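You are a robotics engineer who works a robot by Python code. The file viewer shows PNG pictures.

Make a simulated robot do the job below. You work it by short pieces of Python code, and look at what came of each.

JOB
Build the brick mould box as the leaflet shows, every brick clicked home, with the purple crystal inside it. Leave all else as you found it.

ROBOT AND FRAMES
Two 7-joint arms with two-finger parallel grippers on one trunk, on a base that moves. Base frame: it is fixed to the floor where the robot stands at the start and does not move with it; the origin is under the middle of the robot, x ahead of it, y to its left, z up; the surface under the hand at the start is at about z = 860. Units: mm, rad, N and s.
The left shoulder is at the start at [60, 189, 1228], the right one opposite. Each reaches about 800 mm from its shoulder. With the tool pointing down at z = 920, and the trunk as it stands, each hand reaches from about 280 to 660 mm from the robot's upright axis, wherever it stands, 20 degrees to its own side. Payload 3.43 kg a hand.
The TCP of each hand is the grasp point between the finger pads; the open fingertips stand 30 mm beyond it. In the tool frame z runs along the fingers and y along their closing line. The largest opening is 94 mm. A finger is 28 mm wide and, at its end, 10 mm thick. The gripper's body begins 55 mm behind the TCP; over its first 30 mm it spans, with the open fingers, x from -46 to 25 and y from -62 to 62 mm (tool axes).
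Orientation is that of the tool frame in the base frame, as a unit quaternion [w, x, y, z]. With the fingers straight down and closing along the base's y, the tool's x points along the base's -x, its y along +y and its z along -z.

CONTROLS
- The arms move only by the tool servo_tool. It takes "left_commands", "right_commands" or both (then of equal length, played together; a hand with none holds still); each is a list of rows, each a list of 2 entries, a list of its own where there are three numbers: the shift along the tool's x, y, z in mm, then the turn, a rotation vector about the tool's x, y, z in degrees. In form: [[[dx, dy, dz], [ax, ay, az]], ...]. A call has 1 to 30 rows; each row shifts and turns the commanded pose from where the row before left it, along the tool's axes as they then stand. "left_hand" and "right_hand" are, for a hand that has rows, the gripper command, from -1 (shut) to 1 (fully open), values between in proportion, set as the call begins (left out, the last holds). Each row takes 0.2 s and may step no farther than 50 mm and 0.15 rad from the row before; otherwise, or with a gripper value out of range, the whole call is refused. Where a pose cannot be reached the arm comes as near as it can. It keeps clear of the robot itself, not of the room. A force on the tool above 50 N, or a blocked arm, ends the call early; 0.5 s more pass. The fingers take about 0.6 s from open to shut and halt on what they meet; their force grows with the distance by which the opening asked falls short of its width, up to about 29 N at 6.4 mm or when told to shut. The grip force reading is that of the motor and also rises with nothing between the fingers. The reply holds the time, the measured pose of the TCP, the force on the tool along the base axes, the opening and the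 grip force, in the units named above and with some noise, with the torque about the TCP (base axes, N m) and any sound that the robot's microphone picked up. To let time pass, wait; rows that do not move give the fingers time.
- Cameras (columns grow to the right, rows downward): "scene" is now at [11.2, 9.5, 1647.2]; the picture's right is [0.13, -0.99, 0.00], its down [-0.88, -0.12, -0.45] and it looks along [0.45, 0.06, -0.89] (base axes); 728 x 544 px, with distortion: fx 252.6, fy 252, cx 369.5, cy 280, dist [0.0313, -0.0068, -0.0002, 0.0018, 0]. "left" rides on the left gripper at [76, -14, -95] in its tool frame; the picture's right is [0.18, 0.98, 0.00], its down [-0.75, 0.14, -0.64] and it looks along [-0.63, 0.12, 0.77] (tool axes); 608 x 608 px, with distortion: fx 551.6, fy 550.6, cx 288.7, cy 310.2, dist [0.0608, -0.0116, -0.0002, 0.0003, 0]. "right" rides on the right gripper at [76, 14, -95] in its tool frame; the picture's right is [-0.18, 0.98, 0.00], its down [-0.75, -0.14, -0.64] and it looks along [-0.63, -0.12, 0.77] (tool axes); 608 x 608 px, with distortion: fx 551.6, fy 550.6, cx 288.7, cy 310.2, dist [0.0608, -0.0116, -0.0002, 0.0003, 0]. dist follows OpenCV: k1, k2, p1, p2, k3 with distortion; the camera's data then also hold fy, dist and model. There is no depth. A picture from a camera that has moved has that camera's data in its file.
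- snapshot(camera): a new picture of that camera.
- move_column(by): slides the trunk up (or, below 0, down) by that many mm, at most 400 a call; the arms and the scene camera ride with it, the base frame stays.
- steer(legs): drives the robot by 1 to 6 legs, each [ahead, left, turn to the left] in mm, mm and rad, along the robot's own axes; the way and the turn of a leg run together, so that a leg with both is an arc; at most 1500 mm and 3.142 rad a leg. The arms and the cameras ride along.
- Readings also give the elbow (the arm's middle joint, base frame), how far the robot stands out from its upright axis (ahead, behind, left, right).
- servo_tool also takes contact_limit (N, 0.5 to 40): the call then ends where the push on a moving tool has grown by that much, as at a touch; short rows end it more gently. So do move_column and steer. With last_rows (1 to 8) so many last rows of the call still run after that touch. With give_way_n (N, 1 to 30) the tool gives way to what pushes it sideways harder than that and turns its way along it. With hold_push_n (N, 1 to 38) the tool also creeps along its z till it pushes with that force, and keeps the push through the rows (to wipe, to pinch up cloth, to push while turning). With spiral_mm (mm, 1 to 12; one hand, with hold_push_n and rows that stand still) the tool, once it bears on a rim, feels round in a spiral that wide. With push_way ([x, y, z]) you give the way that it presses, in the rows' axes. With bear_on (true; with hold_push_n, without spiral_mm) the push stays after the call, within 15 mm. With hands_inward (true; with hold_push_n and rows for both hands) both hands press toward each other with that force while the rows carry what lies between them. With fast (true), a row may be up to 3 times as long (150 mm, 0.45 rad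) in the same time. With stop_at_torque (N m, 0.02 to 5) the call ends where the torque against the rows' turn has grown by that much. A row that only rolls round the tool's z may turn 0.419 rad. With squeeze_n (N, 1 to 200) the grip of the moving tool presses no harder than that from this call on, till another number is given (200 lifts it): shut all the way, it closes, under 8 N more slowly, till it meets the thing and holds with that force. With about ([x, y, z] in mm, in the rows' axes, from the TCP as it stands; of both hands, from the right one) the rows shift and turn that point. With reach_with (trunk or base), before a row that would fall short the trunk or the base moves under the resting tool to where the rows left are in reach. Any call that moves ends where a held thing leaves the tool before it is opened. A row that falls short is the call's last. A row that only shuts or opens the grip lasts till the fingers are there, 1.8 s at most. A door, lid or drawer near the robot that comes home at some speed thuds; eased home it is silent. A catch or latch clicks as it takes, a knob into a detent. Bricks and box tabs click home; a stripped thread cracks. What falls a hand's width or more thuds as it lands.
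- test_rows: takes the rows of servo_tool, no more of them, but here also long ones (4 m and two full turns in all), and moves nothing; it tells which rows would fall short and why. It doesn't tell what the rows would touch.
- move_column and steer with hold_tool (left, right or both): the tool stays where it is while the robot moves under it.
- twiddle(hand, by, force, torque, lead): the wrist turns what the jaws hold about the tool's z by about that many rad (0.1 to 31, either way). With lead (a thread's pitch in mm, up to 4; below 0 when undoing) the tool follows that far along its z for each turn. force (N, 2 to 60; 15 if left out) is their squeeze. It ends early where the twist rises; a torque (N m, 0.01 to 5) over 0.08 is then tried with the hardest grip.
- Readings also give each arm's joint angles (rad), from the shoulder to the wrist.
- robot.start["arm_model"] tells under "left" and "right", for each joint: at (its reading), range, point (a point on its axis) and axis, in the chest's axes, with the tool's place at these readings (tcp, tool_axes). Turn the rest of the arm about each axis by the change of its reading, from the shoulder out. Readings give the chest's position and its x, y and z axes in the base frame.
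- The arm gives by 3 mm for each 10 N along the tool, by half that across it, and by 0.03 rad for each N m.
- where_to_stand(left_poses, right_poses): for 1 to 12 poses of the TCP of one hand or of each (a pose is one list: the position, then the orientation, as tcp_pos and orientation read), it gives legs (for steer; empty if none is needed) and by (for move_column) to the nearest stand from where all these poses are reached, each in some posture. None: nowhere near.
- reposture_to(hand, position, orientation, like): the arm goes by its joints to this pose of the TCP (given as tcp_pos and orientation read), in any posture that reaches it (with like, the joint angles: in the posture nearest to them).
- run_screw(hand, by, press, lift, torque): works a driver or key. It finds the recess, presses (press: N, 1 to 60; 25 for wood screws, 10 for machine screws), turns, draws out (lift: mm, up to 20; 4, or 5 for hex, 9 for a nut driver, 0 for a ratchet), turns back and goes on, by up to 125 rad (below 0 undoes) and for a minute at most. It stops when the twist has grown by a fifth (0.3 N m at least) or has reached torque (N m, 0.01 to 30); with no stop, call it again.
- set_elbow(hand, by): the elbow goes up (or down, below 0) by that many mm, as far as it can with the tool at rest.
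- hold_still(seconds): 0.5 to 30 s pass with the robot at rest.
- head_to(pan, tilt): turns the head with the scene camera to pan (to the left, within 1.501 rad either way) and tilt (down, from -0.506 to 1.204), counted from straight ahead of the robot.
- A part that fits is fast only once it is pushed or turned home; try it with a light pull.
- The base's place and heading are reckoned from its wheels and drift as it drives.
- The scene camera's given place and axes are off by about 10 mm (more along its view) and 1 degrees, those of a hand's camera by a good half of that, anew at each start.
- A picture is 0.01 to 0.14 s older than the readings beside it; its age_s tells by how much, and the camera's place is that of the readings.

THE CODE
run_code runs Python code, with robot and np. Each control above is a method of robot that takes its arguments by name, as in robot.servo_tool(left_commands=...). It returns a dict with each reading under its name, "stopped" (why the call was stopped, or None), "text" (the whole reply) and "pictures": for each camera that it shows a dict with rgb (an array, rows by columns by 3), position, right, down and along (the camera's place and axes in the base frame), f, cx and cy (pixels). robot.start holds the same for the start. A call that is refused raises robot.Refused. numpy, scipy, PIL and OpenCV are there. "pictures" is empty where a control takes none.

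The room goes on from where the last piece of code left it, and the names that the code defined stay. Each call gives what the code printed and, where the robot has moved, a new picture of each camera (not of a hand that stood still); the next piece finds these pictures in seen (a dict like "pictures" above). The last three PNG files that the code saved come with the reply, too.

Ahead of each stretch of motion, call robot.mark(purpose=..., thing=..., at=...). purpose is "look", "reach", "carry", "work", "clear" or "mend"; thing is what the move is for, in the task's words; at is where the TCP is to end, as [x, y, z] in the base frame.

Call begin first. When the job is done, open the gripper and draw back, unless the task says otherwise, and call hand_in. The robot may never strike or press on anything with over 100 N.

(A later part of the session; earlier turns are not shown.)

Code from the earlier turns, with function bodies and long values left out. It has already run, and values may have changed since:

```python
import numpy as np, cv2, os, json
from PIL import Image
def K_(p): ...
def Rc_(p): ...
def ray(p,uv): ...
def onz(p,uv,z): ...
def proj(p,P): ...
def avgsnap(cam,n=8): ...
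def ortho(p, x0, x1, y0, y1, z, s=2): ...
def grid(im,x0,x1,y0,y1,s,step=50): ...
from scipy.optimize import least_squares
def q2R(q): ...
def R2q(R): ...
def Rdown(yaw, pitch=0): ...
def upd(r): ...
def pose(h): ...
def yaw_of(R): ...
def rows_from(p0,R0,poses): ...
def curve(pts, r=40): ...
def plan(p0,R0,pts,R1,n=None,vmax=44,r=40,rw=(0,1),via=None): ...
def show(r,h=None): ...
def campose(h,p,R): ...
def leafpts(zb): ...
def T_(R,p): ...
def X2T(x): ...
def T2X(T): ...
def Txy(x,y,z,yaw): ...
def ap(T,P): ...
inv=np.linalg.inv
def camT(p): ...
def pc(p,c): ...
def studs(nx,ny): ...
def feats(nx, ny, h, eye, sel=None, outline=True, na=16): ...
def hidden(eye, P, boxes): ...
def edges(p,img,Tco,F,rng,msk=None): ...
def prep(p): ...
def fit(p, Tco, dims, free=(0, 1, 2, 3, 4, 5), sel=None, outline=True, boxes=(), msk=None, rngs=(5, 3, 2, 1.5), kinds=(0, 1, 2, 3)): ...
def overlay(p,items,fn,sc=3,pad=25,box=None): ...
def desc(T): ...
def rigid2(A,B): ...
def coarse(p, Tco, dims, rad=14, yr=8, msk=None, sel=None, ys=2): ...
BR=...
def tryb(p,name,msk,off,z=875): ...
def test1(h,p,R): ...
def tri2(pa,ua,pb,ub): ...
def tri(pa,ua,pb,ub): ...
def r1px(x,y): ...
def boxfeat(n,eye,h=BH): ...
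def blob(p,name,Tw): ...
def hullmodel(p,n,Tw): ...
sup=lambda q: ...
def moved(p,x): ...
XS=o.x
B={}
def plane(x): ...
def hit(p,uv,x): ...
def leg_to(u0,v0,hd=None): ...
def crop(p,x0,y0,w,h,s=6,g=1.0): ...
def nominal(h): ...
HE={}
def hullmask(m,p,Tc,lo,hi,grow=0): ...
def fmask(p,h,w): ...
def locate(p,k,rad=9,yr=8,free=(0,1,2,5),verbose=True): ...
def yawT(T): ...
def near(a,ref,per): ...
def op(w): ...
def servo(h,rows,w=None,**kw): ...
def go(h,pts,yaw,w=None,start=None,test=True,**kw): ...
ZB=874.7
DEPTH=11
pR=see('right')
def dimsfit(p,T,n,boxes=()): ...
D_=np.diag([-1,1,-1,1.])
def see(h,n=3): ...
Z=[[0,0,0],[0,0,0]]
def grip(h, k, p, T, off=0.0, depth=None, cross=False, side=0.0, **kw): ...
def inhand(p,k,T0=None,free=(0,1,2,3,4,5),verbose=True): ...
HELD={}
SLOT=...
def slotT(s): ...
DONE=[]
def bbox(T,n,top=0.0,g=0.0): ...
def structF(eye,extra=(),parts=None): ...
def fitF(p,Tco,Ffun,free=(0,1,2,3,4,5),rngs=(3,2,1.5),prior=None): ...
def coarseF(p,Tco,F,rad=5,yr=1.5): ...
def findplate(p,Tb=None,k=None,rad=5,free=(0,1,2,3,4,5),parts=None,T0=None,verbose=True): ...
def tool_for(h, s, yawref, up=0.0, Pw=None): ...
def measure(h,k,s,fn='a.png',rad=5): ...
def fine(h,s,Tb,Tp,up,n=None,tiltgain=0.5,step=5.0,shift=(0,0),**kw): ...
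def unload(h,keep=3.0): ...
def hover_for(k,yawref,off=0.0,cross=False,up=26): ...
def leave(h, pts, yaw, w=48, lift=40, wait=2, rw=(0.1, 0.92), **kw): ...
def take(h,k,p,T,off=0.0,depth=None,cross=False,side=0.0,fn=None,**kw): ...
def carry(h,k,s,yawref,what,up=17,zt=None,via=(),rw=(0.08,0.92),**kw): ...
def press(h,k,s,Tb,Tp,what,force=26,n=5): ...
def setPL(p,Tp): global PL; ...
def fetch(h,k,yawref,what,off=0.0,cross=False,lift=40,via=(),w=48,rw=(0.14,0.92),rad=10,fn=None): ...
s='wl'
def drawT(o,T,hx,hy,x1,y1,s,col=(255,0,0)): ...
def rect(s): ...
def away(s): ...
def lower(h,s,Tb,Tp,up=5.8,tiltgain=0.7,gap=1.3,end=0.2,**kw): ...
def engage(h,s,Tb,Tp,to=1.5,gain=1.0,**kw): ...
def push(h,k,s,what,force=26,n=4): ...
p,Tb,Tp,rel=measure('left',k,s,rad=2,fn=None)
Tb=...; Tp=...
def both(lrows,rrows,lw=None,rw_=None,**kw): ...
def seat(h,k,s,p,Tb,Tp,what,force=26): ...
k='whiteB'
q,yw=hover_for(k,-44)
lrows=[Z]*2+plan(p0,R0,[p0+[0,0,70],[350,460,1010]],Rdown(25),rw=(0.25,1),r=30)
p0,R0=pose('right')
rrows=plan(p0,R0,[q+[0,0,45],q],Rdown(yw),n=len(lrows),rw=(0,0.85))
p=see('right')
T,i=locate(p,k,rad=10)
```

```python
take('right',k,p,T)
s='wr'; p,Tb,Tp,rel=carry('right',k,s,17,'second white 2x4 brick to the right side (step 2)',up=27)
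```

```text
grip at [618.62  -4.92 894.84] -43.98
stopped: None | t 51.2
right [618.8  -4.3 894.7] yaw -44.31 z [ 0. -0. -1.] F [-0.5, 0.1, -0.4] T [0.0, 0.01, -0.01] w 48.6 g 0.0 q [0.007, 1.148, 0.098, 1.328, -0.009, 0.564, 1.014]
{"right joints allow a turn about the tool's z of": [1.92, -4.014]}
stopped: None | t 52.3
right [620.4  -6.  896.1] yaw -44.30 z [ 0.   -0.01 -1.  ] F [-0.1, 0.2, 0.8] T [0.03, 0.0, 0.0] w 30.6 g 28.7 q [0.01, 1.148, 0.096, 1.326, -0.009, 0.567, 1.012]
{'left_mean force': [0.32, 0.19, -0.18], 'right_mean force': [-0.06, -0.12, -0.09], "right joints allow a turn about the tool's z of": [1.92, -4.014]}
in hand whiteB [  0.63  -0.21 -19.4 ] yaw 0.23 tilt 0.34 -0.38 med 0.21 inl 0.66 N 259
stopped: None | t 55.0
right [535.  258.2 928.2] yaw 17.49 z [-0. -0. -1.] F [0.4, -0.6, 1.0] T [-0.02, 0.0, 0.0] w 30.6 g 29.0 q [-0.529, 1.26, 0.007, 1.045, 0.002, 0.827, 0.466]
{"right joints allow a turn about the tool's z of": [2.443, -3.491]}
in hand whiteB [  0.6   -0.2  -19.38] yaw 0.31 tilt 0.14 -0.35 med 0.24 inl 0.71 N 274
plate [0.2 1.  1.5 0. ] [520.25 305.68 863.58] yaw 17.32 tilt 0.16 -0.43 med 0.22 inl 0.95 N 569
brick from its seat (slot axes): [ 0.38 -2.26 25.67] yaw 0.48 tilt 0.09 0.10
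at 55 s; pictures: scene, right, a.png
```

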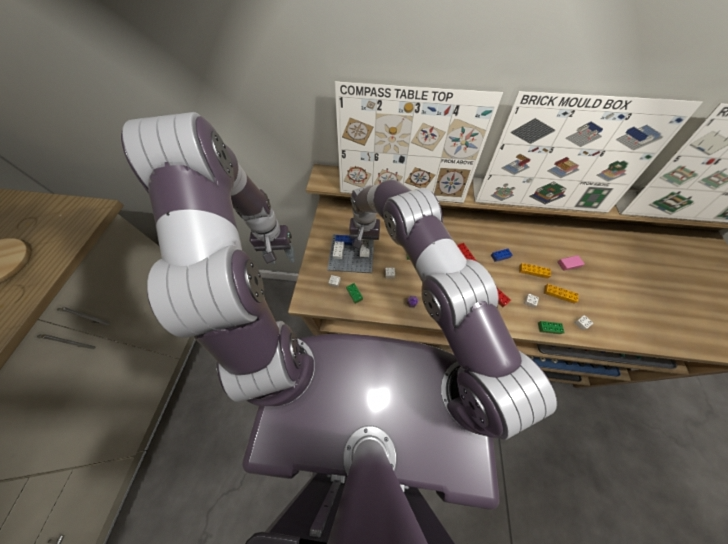

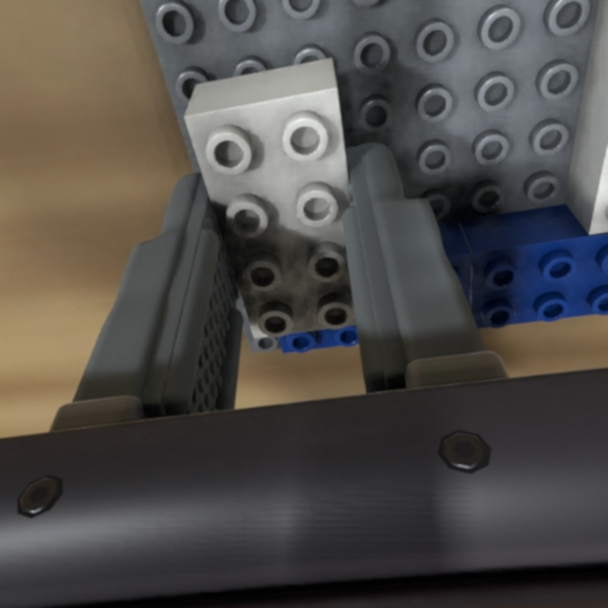

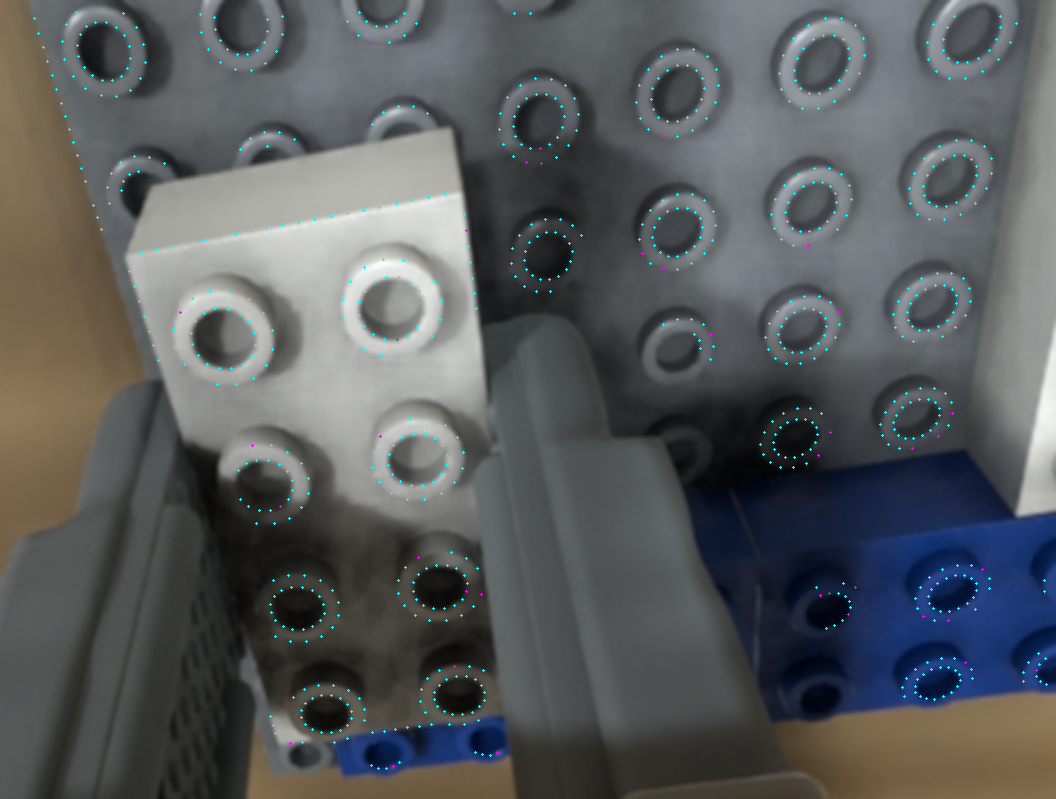

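```python
ok,p,Tb,Tp=seat('right',k,s,p,Tb,Tp,'press the second white 2x4 brick home')
```

```text
stopped: None | t 56.6
right [530.7 261.8 908.4] yaw 16.80 z [-0. -0. -1.] F [0.7, 0.1, 0.3] T [-0.03, -0.02, 0.05] w 30.6 g 28.6 q [-0.536, 1.306, 0.012, 1.012, 0.002, 0.813, 0.483]
{"right joints allow a turn about the tool's z of": [2.443, -3.491]}
in hand whiteB [  0.61  -0.22 -19.38] yaw 0.27 tilt 0.13 -0.36 med 0.25 inl 0.65 N 269
plate [ 0.2 -1.5  1.   0. ] [519.   306.47 862.55] yaw 17.14 tilt 0.19 -0.32 med 0.24 inl 0.94 N 685
brick from its seat (slot axes): [-1.5  1.5  7. ] yaw -0.07 tilt 0.05 -0.02
stopped: None | t 57.7
right [534.  260.6 905.4] yaw 16.80 z [-0. -0. -1.] F [-0.8, 0.0, 5.6] T [-0.06, -0.02, 0.0] w 30.6 g 28.8 q [-0.534, 1.319, 0.009, 0.998, 0.0, 0.815, 0.482]
{"right joints allow a turn about the tool's z of": [2.443, -3.491]}
in hand whiteB [  0.62  -0.22 -19.4 ] yaw 0.27 tilt 0.11 -0.33 med 0.24 inl 0.68 N 278
plate [0.2 0.  0.  0. ] [520.28 306.23 863.17] yaw 17.00 tilt 0.23 -0.41 med 0.24 inl 0.94 N 674
brick from its seat (slot axes): [ 0.26 -0.06  3.29] yaw 0.06 tilt 0.01 -0.02
stopped: None | t 58.7
right [533.4 259.8 901.9] yaw 16.80 z [ 0. -0. -1.] F [-0.9, -2.7, 22.2] T [-0.28, 0.33, -0.04] w 30.6 g 29.1 q [-0.532, 1.342, 0.007, 0.974, -0.002, 0.817, 0.483]
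{'left_mean force': [0.01, 0.13, -0.24], 'right_mean force': [-2.46, -2.62, 16.42], "right joints allow a turn about the tool's z of": [2.443, -3.491], 'heard': 'click'}
in hand whiteB [  0.62  -0.23 -19.42] yaw 0.24 tilt 0.10 -0.38 med 0.26 inl 0.69 N 280
plate [ 0.2 -1.   0.   0. ] [519.9  305.47 863.02] yaw 17.04 tilt 0.12 -0.44 med 0.22 inl 0.94 N 641
brick from its seat (slot axes): [ 0.18 -0.05 -0.1 ] yaw -0.01 tilt -0.23 -0.09
SEATED click
at 59 s; pictures: scene, right
```

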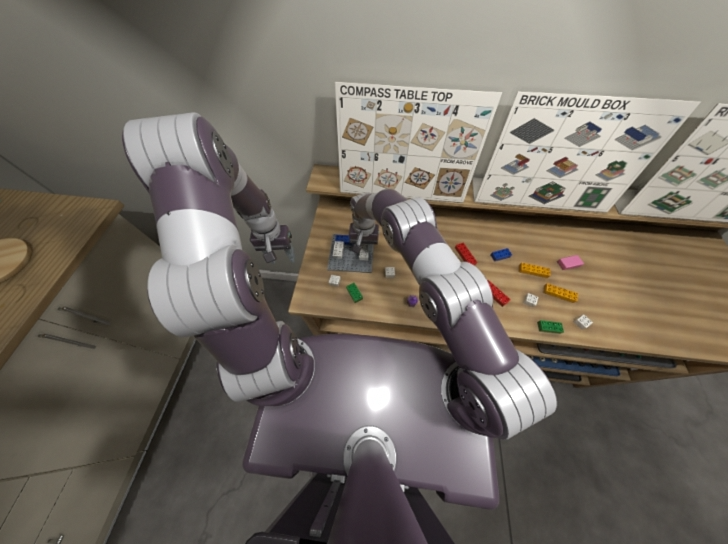

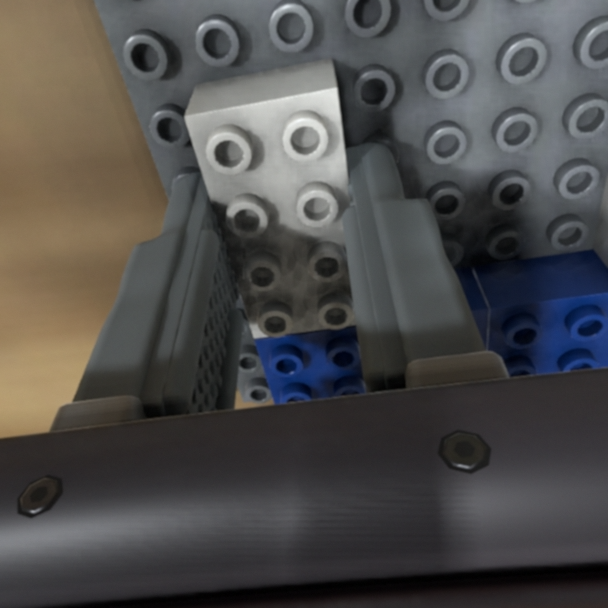

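```python
robot.mark(purpose='clear',thing='second white 2x4 brick',at=list(pose('right')[0]+[0,0,40])); unload('right')
k='blueC'; p,T=fetch('right',k,-31,'third blue brick (step 3)',cross=True,w=80,lift=55,rw=(0.15,0.92),fn='b.png')
take('right',k,p,T,cross=True,side=0.0,off=2.0)
s='fl'; p,Tb,Tp,rel=carry('right',k,s,17,'third blue brick to the front row (step 3)',up=27)
```

```text
stopped: None | t 59.4
right [535.  261.9 901. ] yaw 16.91 z [ 0. -0. -1.] F [2.1, 0.6, 4.9] T [-0.04, -0.02, 0.0] w 30.6 g 28.7 q [-0.534, 1.33, 0.01, 0.986, -0.003, 0.81, 0.485]
{"right joints allow a turn about the tool's z of": [2.443, -3.491]}
stopped: None | t 63.7
right [ 544.6 -104.8  926.9] yaw -30.74 z [-0.    0.01 -1.  ] F [0.7, -0.9, 0.5] T [-0.03, 0.05, 0.01] w 80.2 g 0.0 q [0.218, 0.794, 0.33, 1.677, 0.012, 0.34, 0.552]
{"right joints allow a turn about the tool's z of": [2.443, -3.491]}
blueC [0.17 0.5  0.   0.  ] [ 544.92 -102.82  875.48] yaw -121.14 tilt 0.00 0.00 med 0.21 inl 0.87 [-0.05 -0.03]
grip at [ 543.21 -101.78  894.48] -31.14
stopped: None | t 64.7
right [ 542.9 -101.8  895.3] yaw -31.21 z [-0.01  0.   -1.  ] F [-0.7, 1.1, 1.0] T [0.0, -0.03, -0.01] w 80.2 g 0.1 q [0.209, 0.876, 0.349, 1.625, 0.01, 0.293, 0.569]
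{"right joints allow a turn about the tool's z of": [2.269, -3.491]}
stopped: None | t 65.6
right [ 542.7 -101.8  895.8] yaw -31.43 z [-0.01 -0.01 -1.  ] F [0.5, -0.2, 0.1] T [0.01, 0.01, 0.01] w 62.4 g 28.9 q [0.204, 0.876, 0.351, 1.627, -0.016, 0.293, 0.602]
{'left_mean force': [0.1, 0.0, -0.08], 'right_mean force': [0.07, 0.03, 0.37], "right joints allow a turn about the tool's z of": [2.269, -3.491]}
in hand blueC [  2.01  -0.17 -19.44] yaw 89.93 tilt 0.14 0.07 med 0.21 inl 0.68 N 262
stopped: None | t 68.7
right [462.5 322.1 929.8] yaw 17.25 z [ 0.  0. -1.] F [1.0, -0.3, 0.4] T [0.02, -0.02, -0.03] w 62.4 g 29.1 q [-0.709, 1.222, 0.08, 0.998, 0.0, 0.836, 0.651]
{"right joints allow a turn about the tool's z of": [2.269, -3.665]}
in hand blueC [  2.    -0.18 -19.47] yaw 90.01 tilt -0.06 -0.13 med 0.22 inl 0.71 N 279
plate [0.2 2.  1.5 0. ] [521.17 307.6  863.28] yaw 17.13 tilt 0.17 -0.22 med 0.22 inl 0.95 N 935
brick from its seat (slot axes): [-1.19  1.89 27.83] yaw 0.12 tilt -0.38 -0.43
at 69 s; pictures: scene, right, b.png, a.png
```

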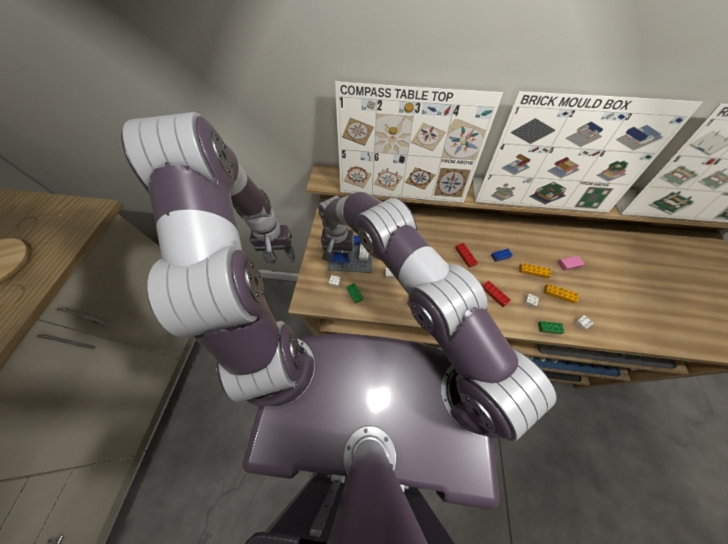

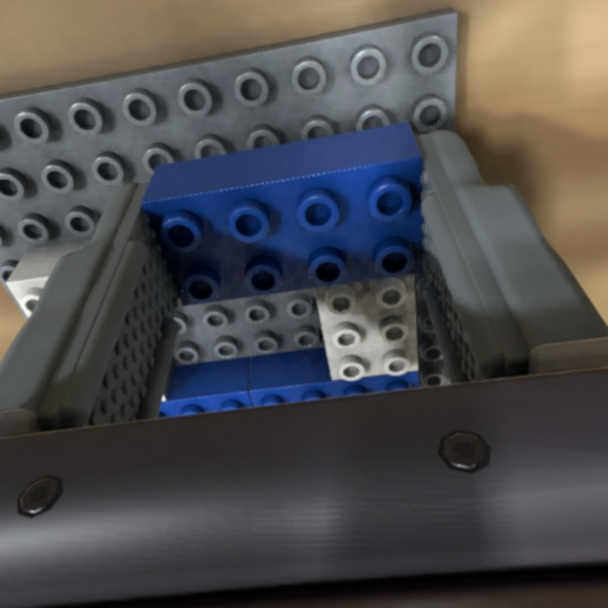

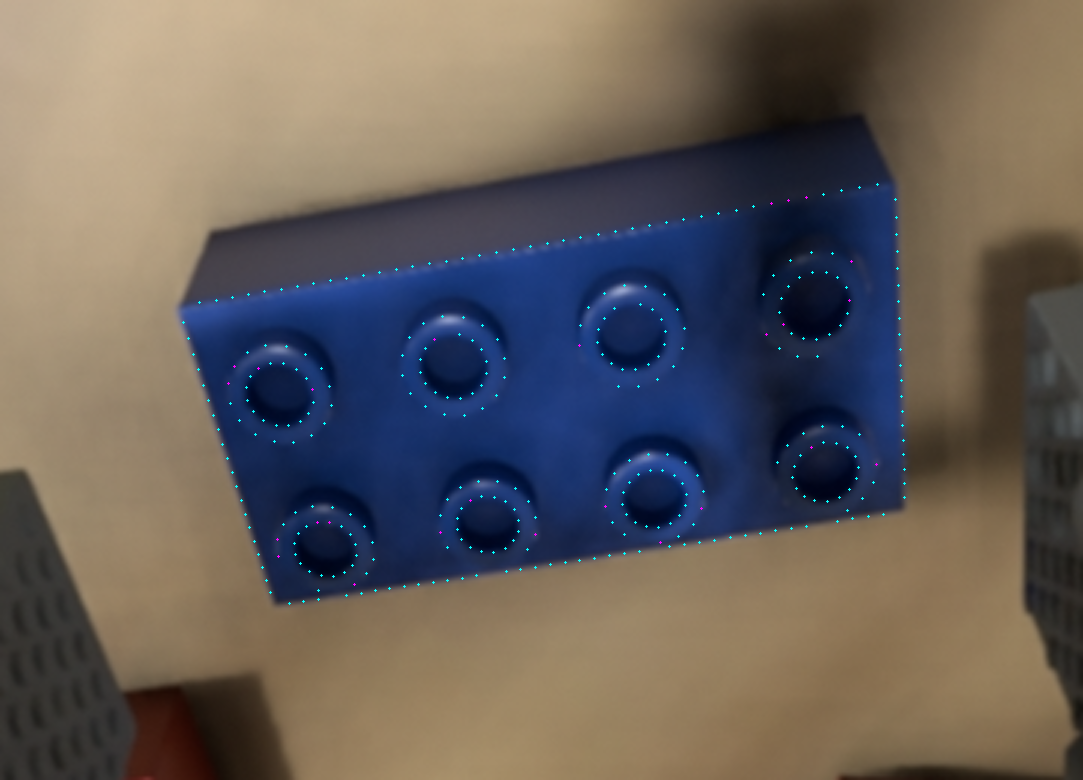

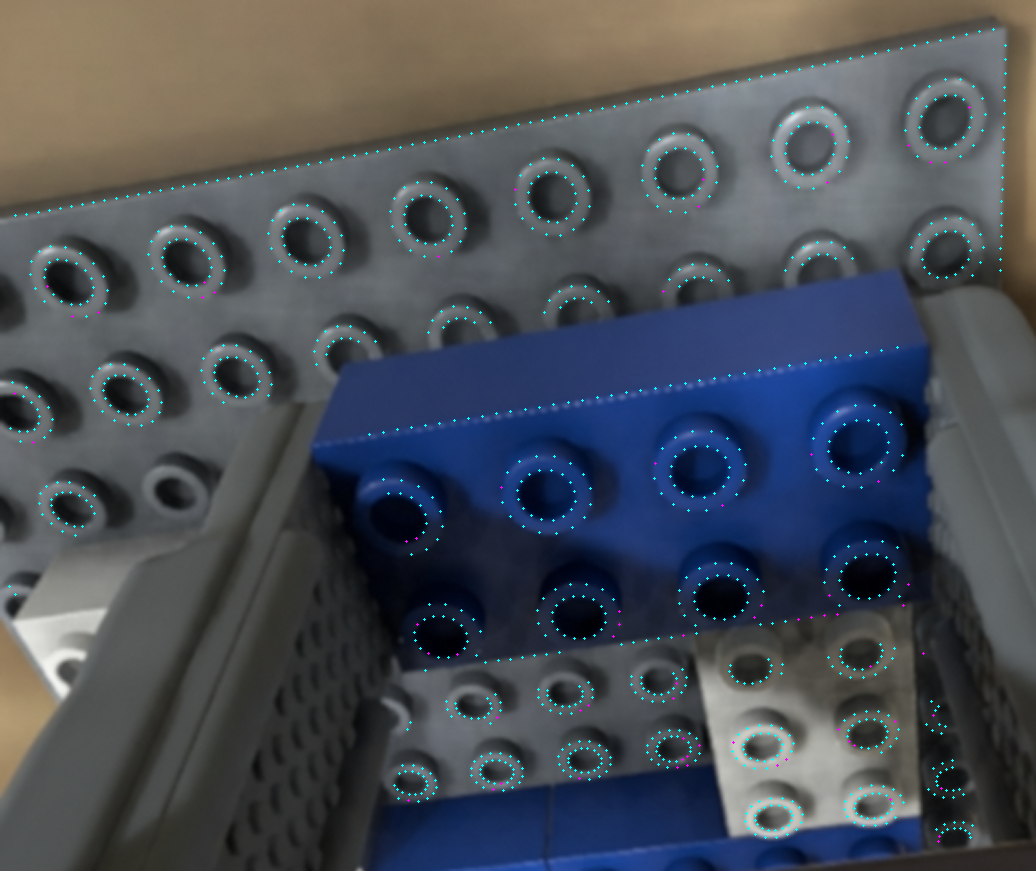

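```python
ok,p,Tb,Tp=seat('right',k,s,p,Tb,Tp,'press the third blue brick home')
Sx=avgsnap('scene',4); Sxc=moved(Sx,XS)
for kk in['blueD','yelA','yelB','greenD','sqC','sqD']:
    try:
        hb=blob(Sxc,kk,B[kk]); f=least_squares(lambda x:sup(hullmodel(Sxc,BR[kk][3],Txy(x[0],x[1],ZB,x[2])))-sup(hb)+x[3],[*B[kk][:2,3],yawT(B[kk]),0]); print(kk,f.x,B[kk][:2,3])
    except Exception as e: print(kk,e)
for kk in['redA','redB']:
    hb=blob(Sxc,kk,B[kk]); f=least_squares(lambda x:sup(hullmodel(Sxc,BR[kk][3],Txy(x[0],x[1],ZB,x[2])))-sup(hb)+x[3],[*B[kk][:2,3],yawT(B[kk]),0]); print(kk,f.x,B[kk][:2,3])
T,i=locate(pR,'blueD',rad=12,free=(0,1,5)); overlay(pR,[(T,i)],'a.png',6,pad=40)
```

```text
stopped: None | t 70.3
right [464.  323.1 908.5] yaw 17.25 z [ 0.  0. -1.] F [-0.1, 0.2, -0.3] T [-0.01, -0.02, 0.01] w 62.4 g 29.0 q [-0.707, 1.286, 0.077, 0.946, 0.0, 0.829, 0.649]
{"right joints allow a turn about the tool's z of": [2.269, -3.665]}
in hand blueC [  2.05  -0.17 -19.48] yaw 90.05 tilt -0.14 -0.44 med 0.21 inl 0.71 N 278
plate [ 0.2 -1.  -1.   0. ] [520.91 306.94 863.1 ] yaw 17.15 tilt 0.23 -0.26 med 0.20 inl 0.93 N 807
brick from its seat (slot axes): [-0.07 -0.37  6.68] yaw 0.16 tilt -0.39 -0.79
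stopped: None | t 71.4
right [464.2 325.3 905.5] yaw 16.80 z [ 0.  0. -1.] F [1.4, -0.1, 4.0] T [0.0, -0.08, 0.05] w 62.4 g 28.5 q [-0.707, 1.3, 0.075, 0.934, -0.002, 0.829, 0.658]
{"right joints allow a turn about the tool's z of": [2.269, -3.665]}
in hand blueC [  2.03  -0.17 -19.46] yaw 90.08 tilt -0.16 -0.39 med 0.22 inl 0.70 N 280
plate [ 0.19  0.5   0.5  -0.75] [521.34 308.8  863.48] yaw 16.77 tilt 0.20 -0.26 med 0.22 inl 0.92 N 807
brick from its seat (slot axes): [ 0.01 -0.04  3.35] yaw 0.10 tilt -0.40 -0.70
stopped: None | t 72.4
right [463.2 324.5 901.6] yaw 16.80 z [ 0. -0. -1.] F [-1.5, -4.2, 23.7] T [-0.33, 0.12, 0.04] w 62.4 g 28.9 q [-0.707, 1.328, 0.065, 0.904, -0.003, 0.845, 0.66]
{'left_mean force': [-0.07, -0.14, -0.18], 'right_mean force': [-0.15, -2.73, 16.96], "right joints allow a turn about the tool's z of": [2.269, -3.665], 'heard': 'click'}
in hand blueC [  2.08  -0.16 -19.44] yaw 90.12 tilt -0.17 -0.64 med 0.25 inl 0.66 N 281
plate [ 0.2 -0.5  0.5  0. ] [520.43 307.92 862.98] yaw 16.79 tilt 0.20 -0.26 med 0.22 inl 0.93 N 746
brick from its seat (slot axes): [ 0.1  -0.08 -0.02] yaw 0.12 tilt -0.28 -1.05
SEATED click
blueD [ 690.29 -214.26  -54.88   -1.17] [ 692.24 -217.21]
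yelA [ 598.3  -414.72  -93.51   -1.23] [ 598.65 -416.89]
yelB [ 661.18 -329.23  -86.1    -1.21] [ 662.68 -331.82]
greenD [ 464.09 -388.25  -77.4    -1.48] [ 464.96 -390.05]
sqC [ 516.83 -484.06  -31.83   -0.39] [ 519.32 -486.91]
sqD [ 540.25 -327.27   -3.77   -0.32] [ 544.87 -331.44]
redA [ 646.47  -93.18 -137.37   -1.15] [658.06 -92.92]
redB [ 524.89 -212.75 -122.52   -1.42] [ 527.8  -213.97]
blueD [  0.03 -11.    11.5    4.  ] [ 694.94 -201.55  874.7 ] yaw -53.46 tilt 0.00 0.00 med 0.19 inl 0.21 [-0.59  0.45]
at 72 s; pictures: scene, right, a.png
```

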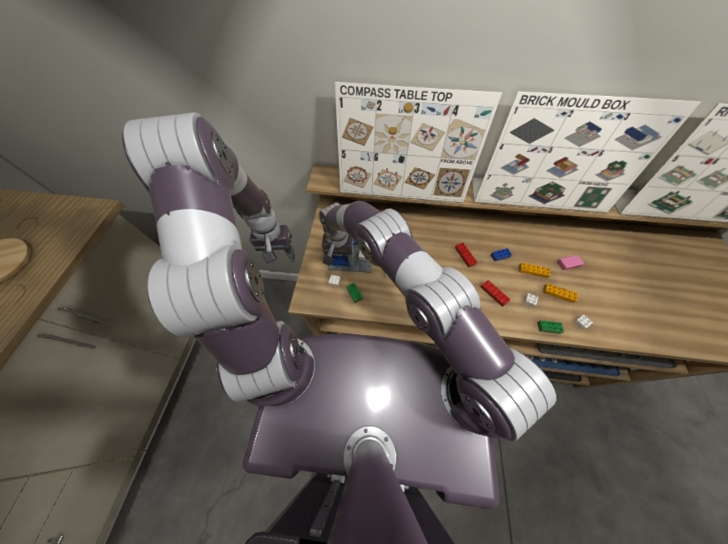

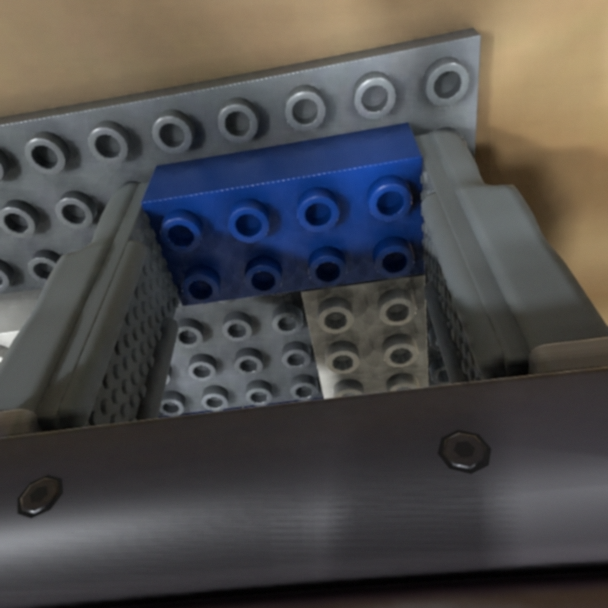

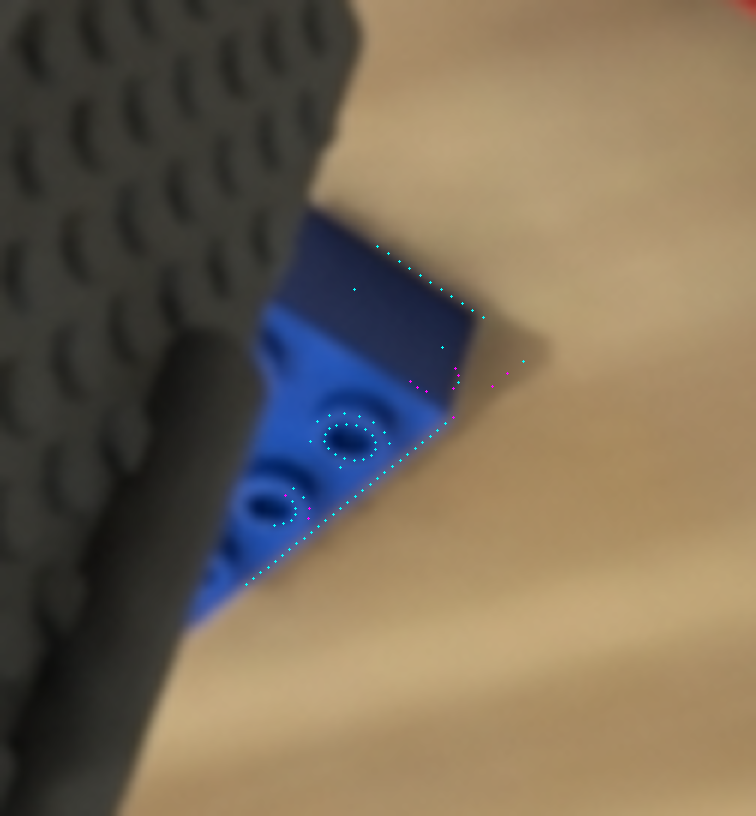

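```python
B['blueD']=Txy(704,-214.4,ZB,-53.8)
for kk,xy in{'yelA':(608,-415),'yelB':(672,-329.5),'greenD':(473,-388),'sqC':(526,-484),'sqD':(551,-328),'redB':(536,-213.5)}.items(): B[kk][:2,3]=xy
B['sqC']=Txy(526,-484,ZB,-30)
robot.mark(purpose='clear',thing='third blue brick',at=list(pose('right')[0]+[0,0,40])); unload('right')
k='blueD'
p,T=fetch('right',k,-54,'fourth blue brick (step 3)',off=16.3,w=74,lift=55,via=[[590,60,960]],rw=(0.15,0.92),fn='b.png',rad=7)
```

```text
stopped: None | t 73.1
right [465.2 325.1 902. ] yaw 16.68 z [ 0. -0. -1.] F [2.5, 1.1, 5.3] T [-0.18, 0.02, 0.01] w 62.4 g 28.4 q [-0.709, 1.314, 0.072, 0.918, -0.003, 0.834, 0.661]
{"right joints allow a turn about the tool's z of": [2.269, -3.665]}
stopped: None | t 78.5
right [ 693.2 -200.6  928.1] yaw -53.49 z [-0. -0. -1.] F [0.5, 0.8, -0.5] T [0.02, -0.01, -0.02] w 73.6 g 0.0 q [0.396, 1.274, 0.084, 0.876, -0.005, 0.904, 0.785]
{"right joints allow a turn about the tool's z of": [2.094, -3.665]}
blueD [ 0.17 -1.5  -2.    0.  ] [ 701.55 -213.53  875.36] yaw -52.84 tilt 0.00 -0.00 med 0.23 inl 0.89 [-0.18  0.05]
at 79 s; pictures: scene, right, b.png
```

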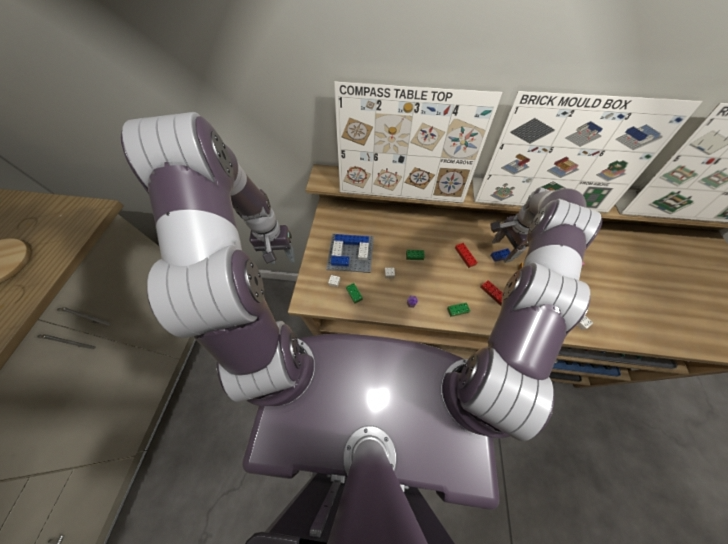

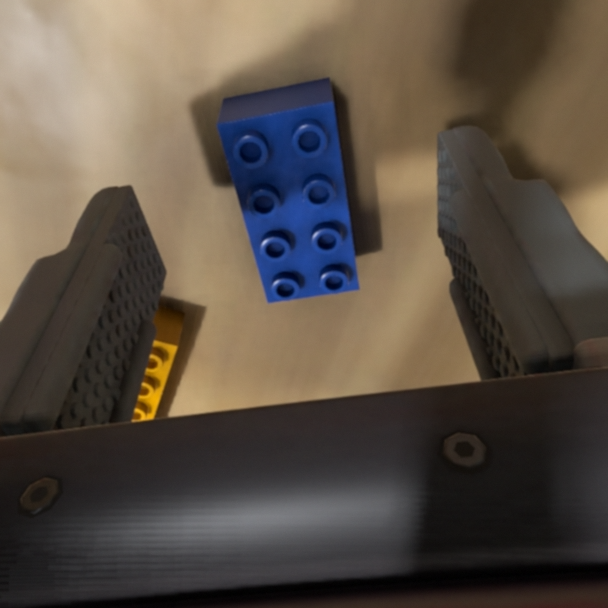

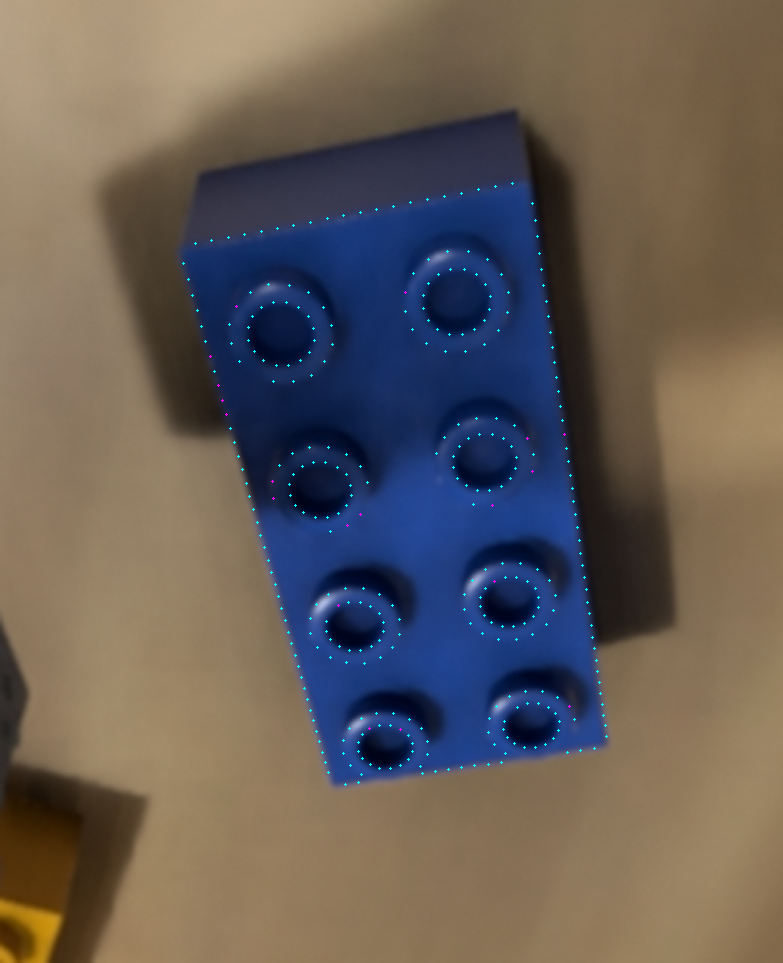

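```python
def take2(h,k,p,T,off=0.0,depth=None,w=None,tol=0.6,cross=False,ztol=None,**kw):
    # as take, with a picture before the fingers shut
    depth=DEPTH if depth is None else depth
    Tw=p['Tc']@T; yw=near(yawT(Tw)+(90 if cross else 0),yaw_of(pose(h)[1]),90 if BR[k][3]==2 else 180)
    tgt=Tw[:3,3]+[0,0,30-depth]+Rdown(yw).apply([off,0,0])
    go(h,[tgt+[0,0,14],tgt],yw,w=w,vmax=16,r=10)
    HELD[h]=D_@Txy(off,0,-(30-depth),90 if cross else 0)
    p=see(h); T,i=inhand(p,k,free=(0,1,2,5)); H=D_@HE[h]@T
    ex=H[0,3]-off; ez=-H[2,3]-(30-depth)
    if abs(ex)>tol or (ztol and abs(ez)>ztol): servo(h,[[[float(-ex),float(H[1,3]),float(ez) if ztol else 0],[0,0,0]]])
    servo(h,[Z],w=0,**kw)
    p=see(h); T,i=inhand(p,k); HELD[h]=HE[h]@T; p['obs']['held']=T
    return p,T,i
p,T,i=take2('right',k,p,T,off=16.3,w=48)
overlay(p,[(T,i)],'b.png',4,pad=70)
```

```text
stopped: None | t 79.7
right [ 693.7 -203.3  893. ] yaw -53.13 z [-0.01  0.   -1.  ] F [-0.7, 0.0, 0.5] T [-0.01, -0.03, 0.03] w 48.5 g 0.0 q [0.401, 1.389, 0.066, 0.785, 0.005, 0.906, 0.766]
{"right joints allow a turn about the tool's z of": [2.094, -3.665]}
in hand blueD [ 13.54  -0.45 -17.42] yaw 0.14 tilt 0.00 0.00 med 0.31 inl 0.80 N 336
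stopped: None | t 80.2
right [ 692.2 -199.6  894. ] yaw -53.13 z [-0.  0. -1.] F [-0.2, -0.3, 0.3] T [0.0, -0.01, -0.03] w 48.5 g 0.0 q [0.396, 1.37, 0.079, 0.808, 0.005, 0.888, 0.77]
{"right joints allow a turn about the tool's z of": [2.094, -3.665]}
stopped: None | t 81.2
right [ 692.1 -199.8  893.9] yaw -52.98 z [-0.    0.01 -1.  ] F [0.0, 0.1, -0.4] T [0.01, -0.02, 0.01] w 30.8 g 29.0 q [0.398, 1.365, 0.082, 0.815, 0.007, 0.881, 0.768]
{'left_mean force': [0.1, 0.13, -0.04], 'right_mean force': [-0.16, -0.15, -0.13], "right joints allow a turn about the tool's z of": [2.094, -3.665]}
in hand blueD [ 16.96  -0.08 -17.24] yaw 0.05 tilt -0.05 -0.18 med 0.26 inl 0.63 N 254
at 81 s; pictures: scene, right, b.png
```

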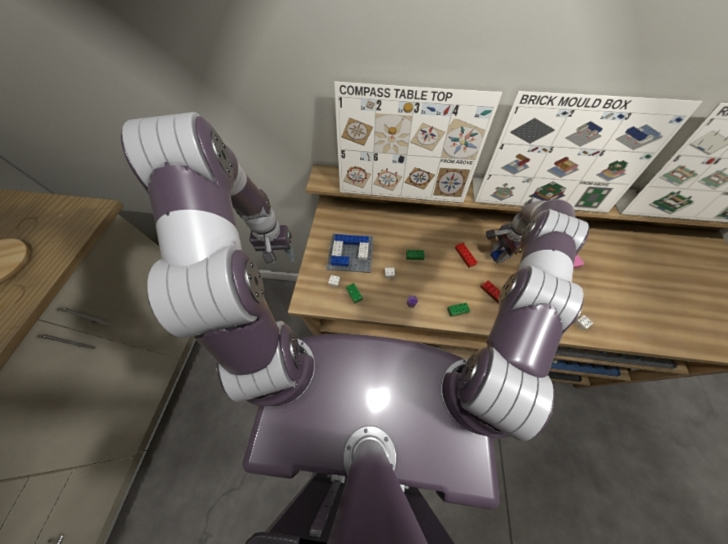

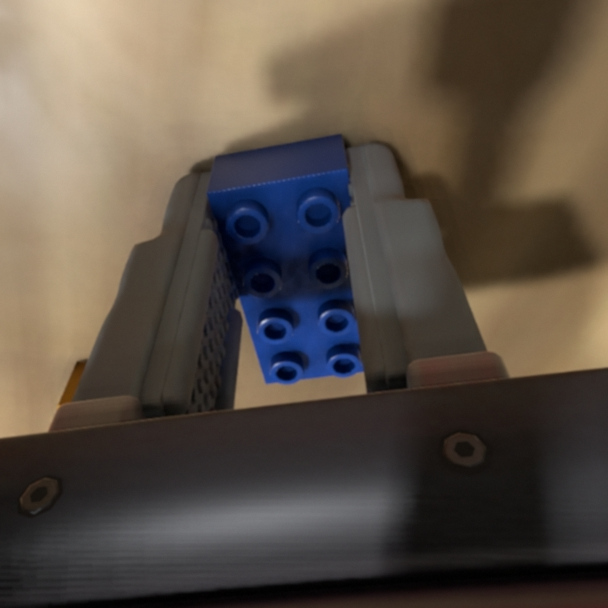

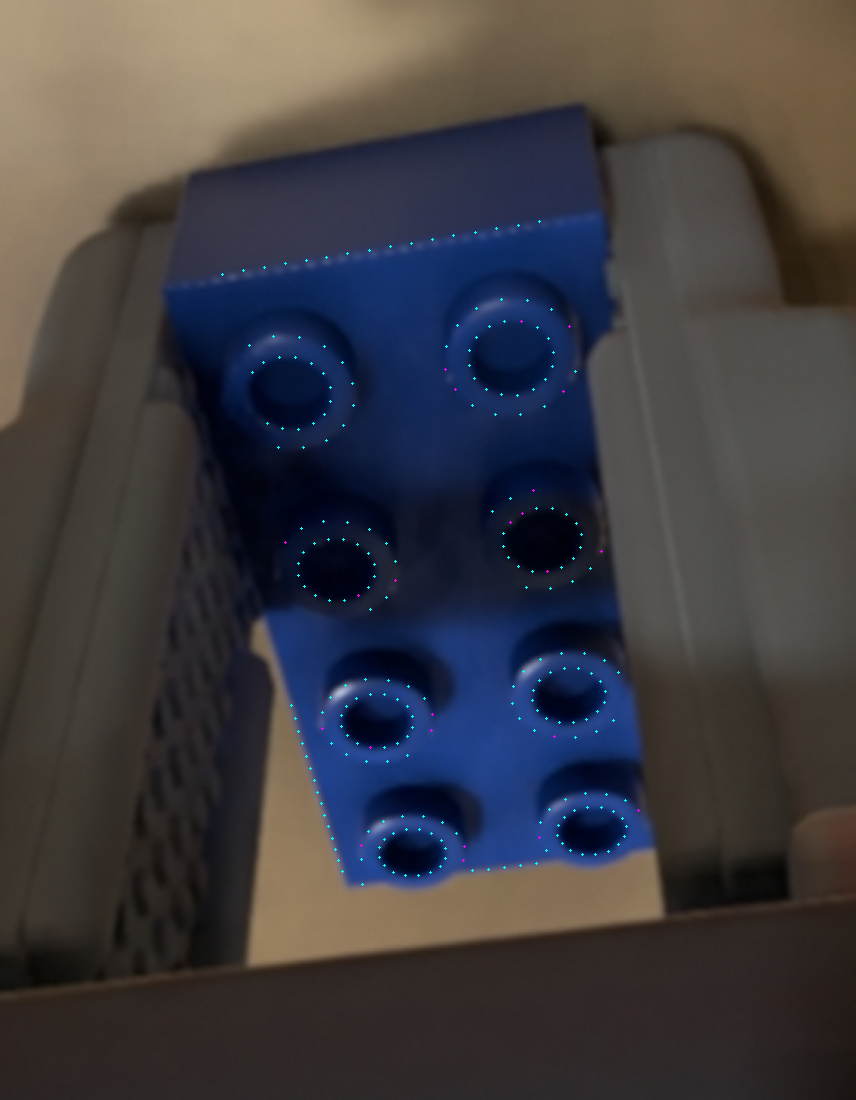

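```python
s='fr'; p,Tb,Tp,rel=carry('right',k,s,-73,'fourth blue brick to the front row (step 3)',up=27,via=[[620,-60,945]])
```

```text
stopped: None | t 85.3
right [477.6 280.5 923.9] yaw -73.33 z [ 0. -0. -1.] F [0.7, -0.1, -0.1] T [-0.01, -0.01, -0.01] w 30.8 g 28.9 q [-0.637, 1.101, 0.227, 1.066, -0.005, 0.745, 2.164]
{"right joints allow a turn about the tool's z of": [0.698, -5.061]}
in hand blueD [ 17.52  -0.2  -17.88] yaw -0.04 tilt -0.27 -0.45 med 0.30 inl 0.48 N 225
plate [ 0.19 -1.    0.    0.  ] [519.71 307.94 863.24] yaw 16.43 tilt 0.12 0.06 med 0.27 inl 0.86 N 611
brick from its seat (slot axes): [ 0.02  0.34 23.59] yaw 0.21 tilt 0.58 0.29
at 85 s; pictures: scene, right, a.png
```

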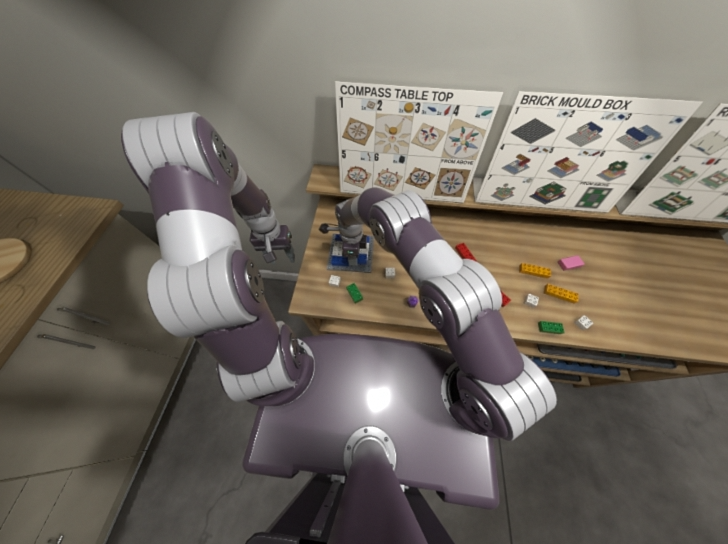

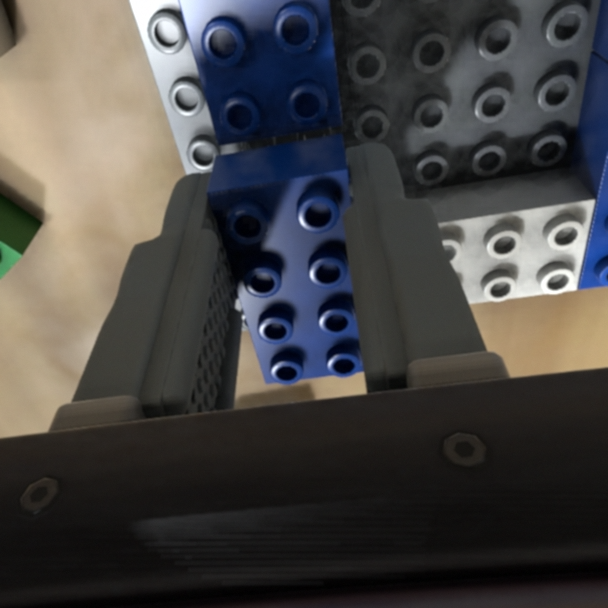

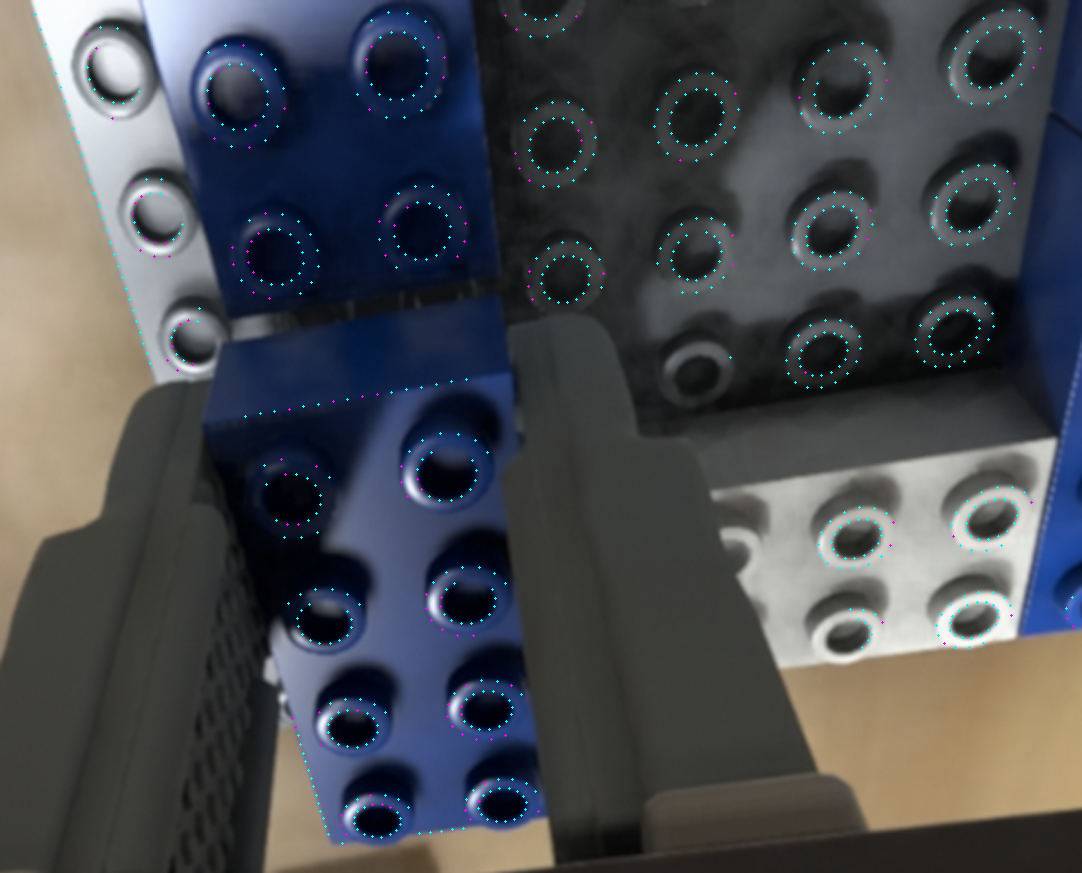

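```python
def measure(h,k,s,fn='a.png',rad=5,trust=None):
    p=see(h); Tb,ib=inhand(p,k); Tb0=Tb
    if trust or (trust is None and TRUST): Tb=inv(HE[h])@HELD[h]
    Tp,ip=findplate(p,Tb,k,rad=rad); p['obs']['plate']=Tp; p['obs']['held']=Tb0
    rel=inv(Tp@slotT(s))@Tb; per=90 if SLOT[s][3]==2 else 180; fl=Txy(0,0,0,-per*np.round(yawT(rel)/per)); rel=rel@fl
    print('brick from its seat (slot axes):',desc(rel))
    if fn: overlay(p,[(Tb0,ib),(Tp,ip)],fn,2.2,pad=15)
    return p,Tb,Tp,rel
TRUST=True
Tb=inv(HE['right'])@HELD['right']; setPL(p,Tp)
lower('right',s,Tb,Tp,up=7.5,gap=0.9,end=0.4,contact_limit=5)
p,Tb,Tp,rel=measure('right',k,s,rad=3,fn=None)
```

```text
stopped: None | t 86.7
right [479.7 278.8 907.3] yaw -73.33 z [ 0.   -0.01 -1.  ] F [-0.6, 1.0, -0.4] T [0.0, -0.02, -0.01] w 30.8 g 28.9 q [-0.635, 1.138, 0.23, 1.044, -0.005, 0.73, 2.162]
{"right joints allow a turn about the tool's z of": [0.873, -5.061]}
in hand blueD [ 17.33  -0.19 -17.64] yaw -0.00 tilt -0.18 -0.35 med 0.25 inl 0.48 N 220
plate [ 0.18  1.   -0.5   0.75] [521.23 307.19 862.31] yaw 16.47 tilt 0.23 0.05 med 0.24 inl 0.85 N 570
brick from its seat (slot axes): [-0.49  0.02  8.49] yaw 0.26 tilt 0.42 -0.01
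at 87 s; pictures: scene, right
```

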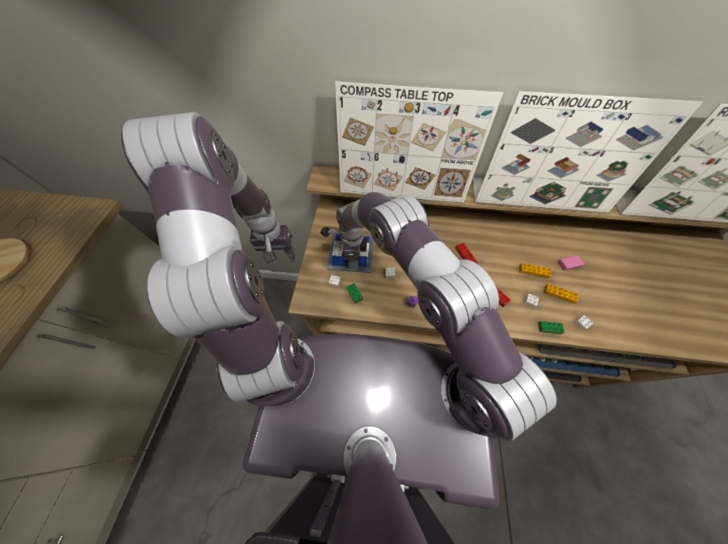

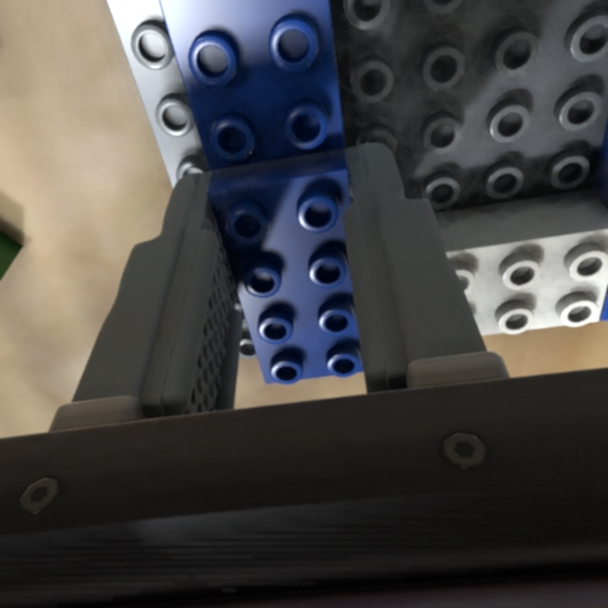

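```python
robot.mark(purpose='work',thing='press the fourth blue brick home',at=list(pose('right')[0]-[0,0,8]))
engage('right',s,Tb,Tp)
p,Tb,Tp,rel=measure('right',k,s,rad=2,fn=None)
if np.abs(rel[:2,3]).max()<0.65: ok,p,Tb,Tp=push('right',k,s,'press the fourth blue brick home')
Image.fromarray(crop(p,150,60,260,340,3.5,0.7)).save('a.png')
```

```text
stopped: None | t 87.7
right [478.3 279.5 902.9] yaw -73.74 z [-0.  0. -1.] F [1.4, -0.4, 3.2] T [-0.06, -0.06, 0.05] w 30.8 g 29.1 q [-0.632, 1.148, 0.232, 1.038, 0.003, 0.717, 2.159]
{"right joints allow a turn about the tool's z of": [0.698, -5.061]}
in hand blueD [ 17.21  -0.16 -17.51] yaw -0.00 tilt -0.15 -0.24 med 0.25 inl 0.49 N 222
plate [0.18 0.   0.   0.75] [519.86 307.45 862.68] yaw 16.41 tilt 0.10 0.14 med 0.27 inl 0.85 N 551
brick from its seat (slot axes): [ 0.08 -0.08  3.72] yaw -0.10 tilt 0.03 0.05
stopped: None | t 88.8
right [478.9 278.2 900.9] yaw -73.74 z [ 0. -0. -1.] F [0.7, -2.5, 24.8] T [-0.43, 0.08, 0.05] w 30.8 g 28.3 q [-0.634, 1.173, 0.222, 1.014, 0.0, 0.733, 2.162]
{'left_mean force': [0.23, -0.1, -0.07], 'right_mean force': [-0.59, -2.08, 18.27], "right joints allow a turn about the tool's z of": [0.698, -5.061]}
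in hand blueD [ 17.46  -0.2  -17.74] yaw -0.01 tilt -0.51 -0.50 med 0.29 inl 0.50 N 228
plate [ 0.19  0.   -2.    0.75] [520.58 305.94 863.04] yaw 16.41 tilt 0.03 0.12 med 0.27 inl 0.89 N 526
brick from its seat (slot axes): [ 0.22 -0.07  1.48] yaw -0.10 tilt 0.26 0.07
NOT SEATED None
at 89 s; pictures: scene, right, a.png
```

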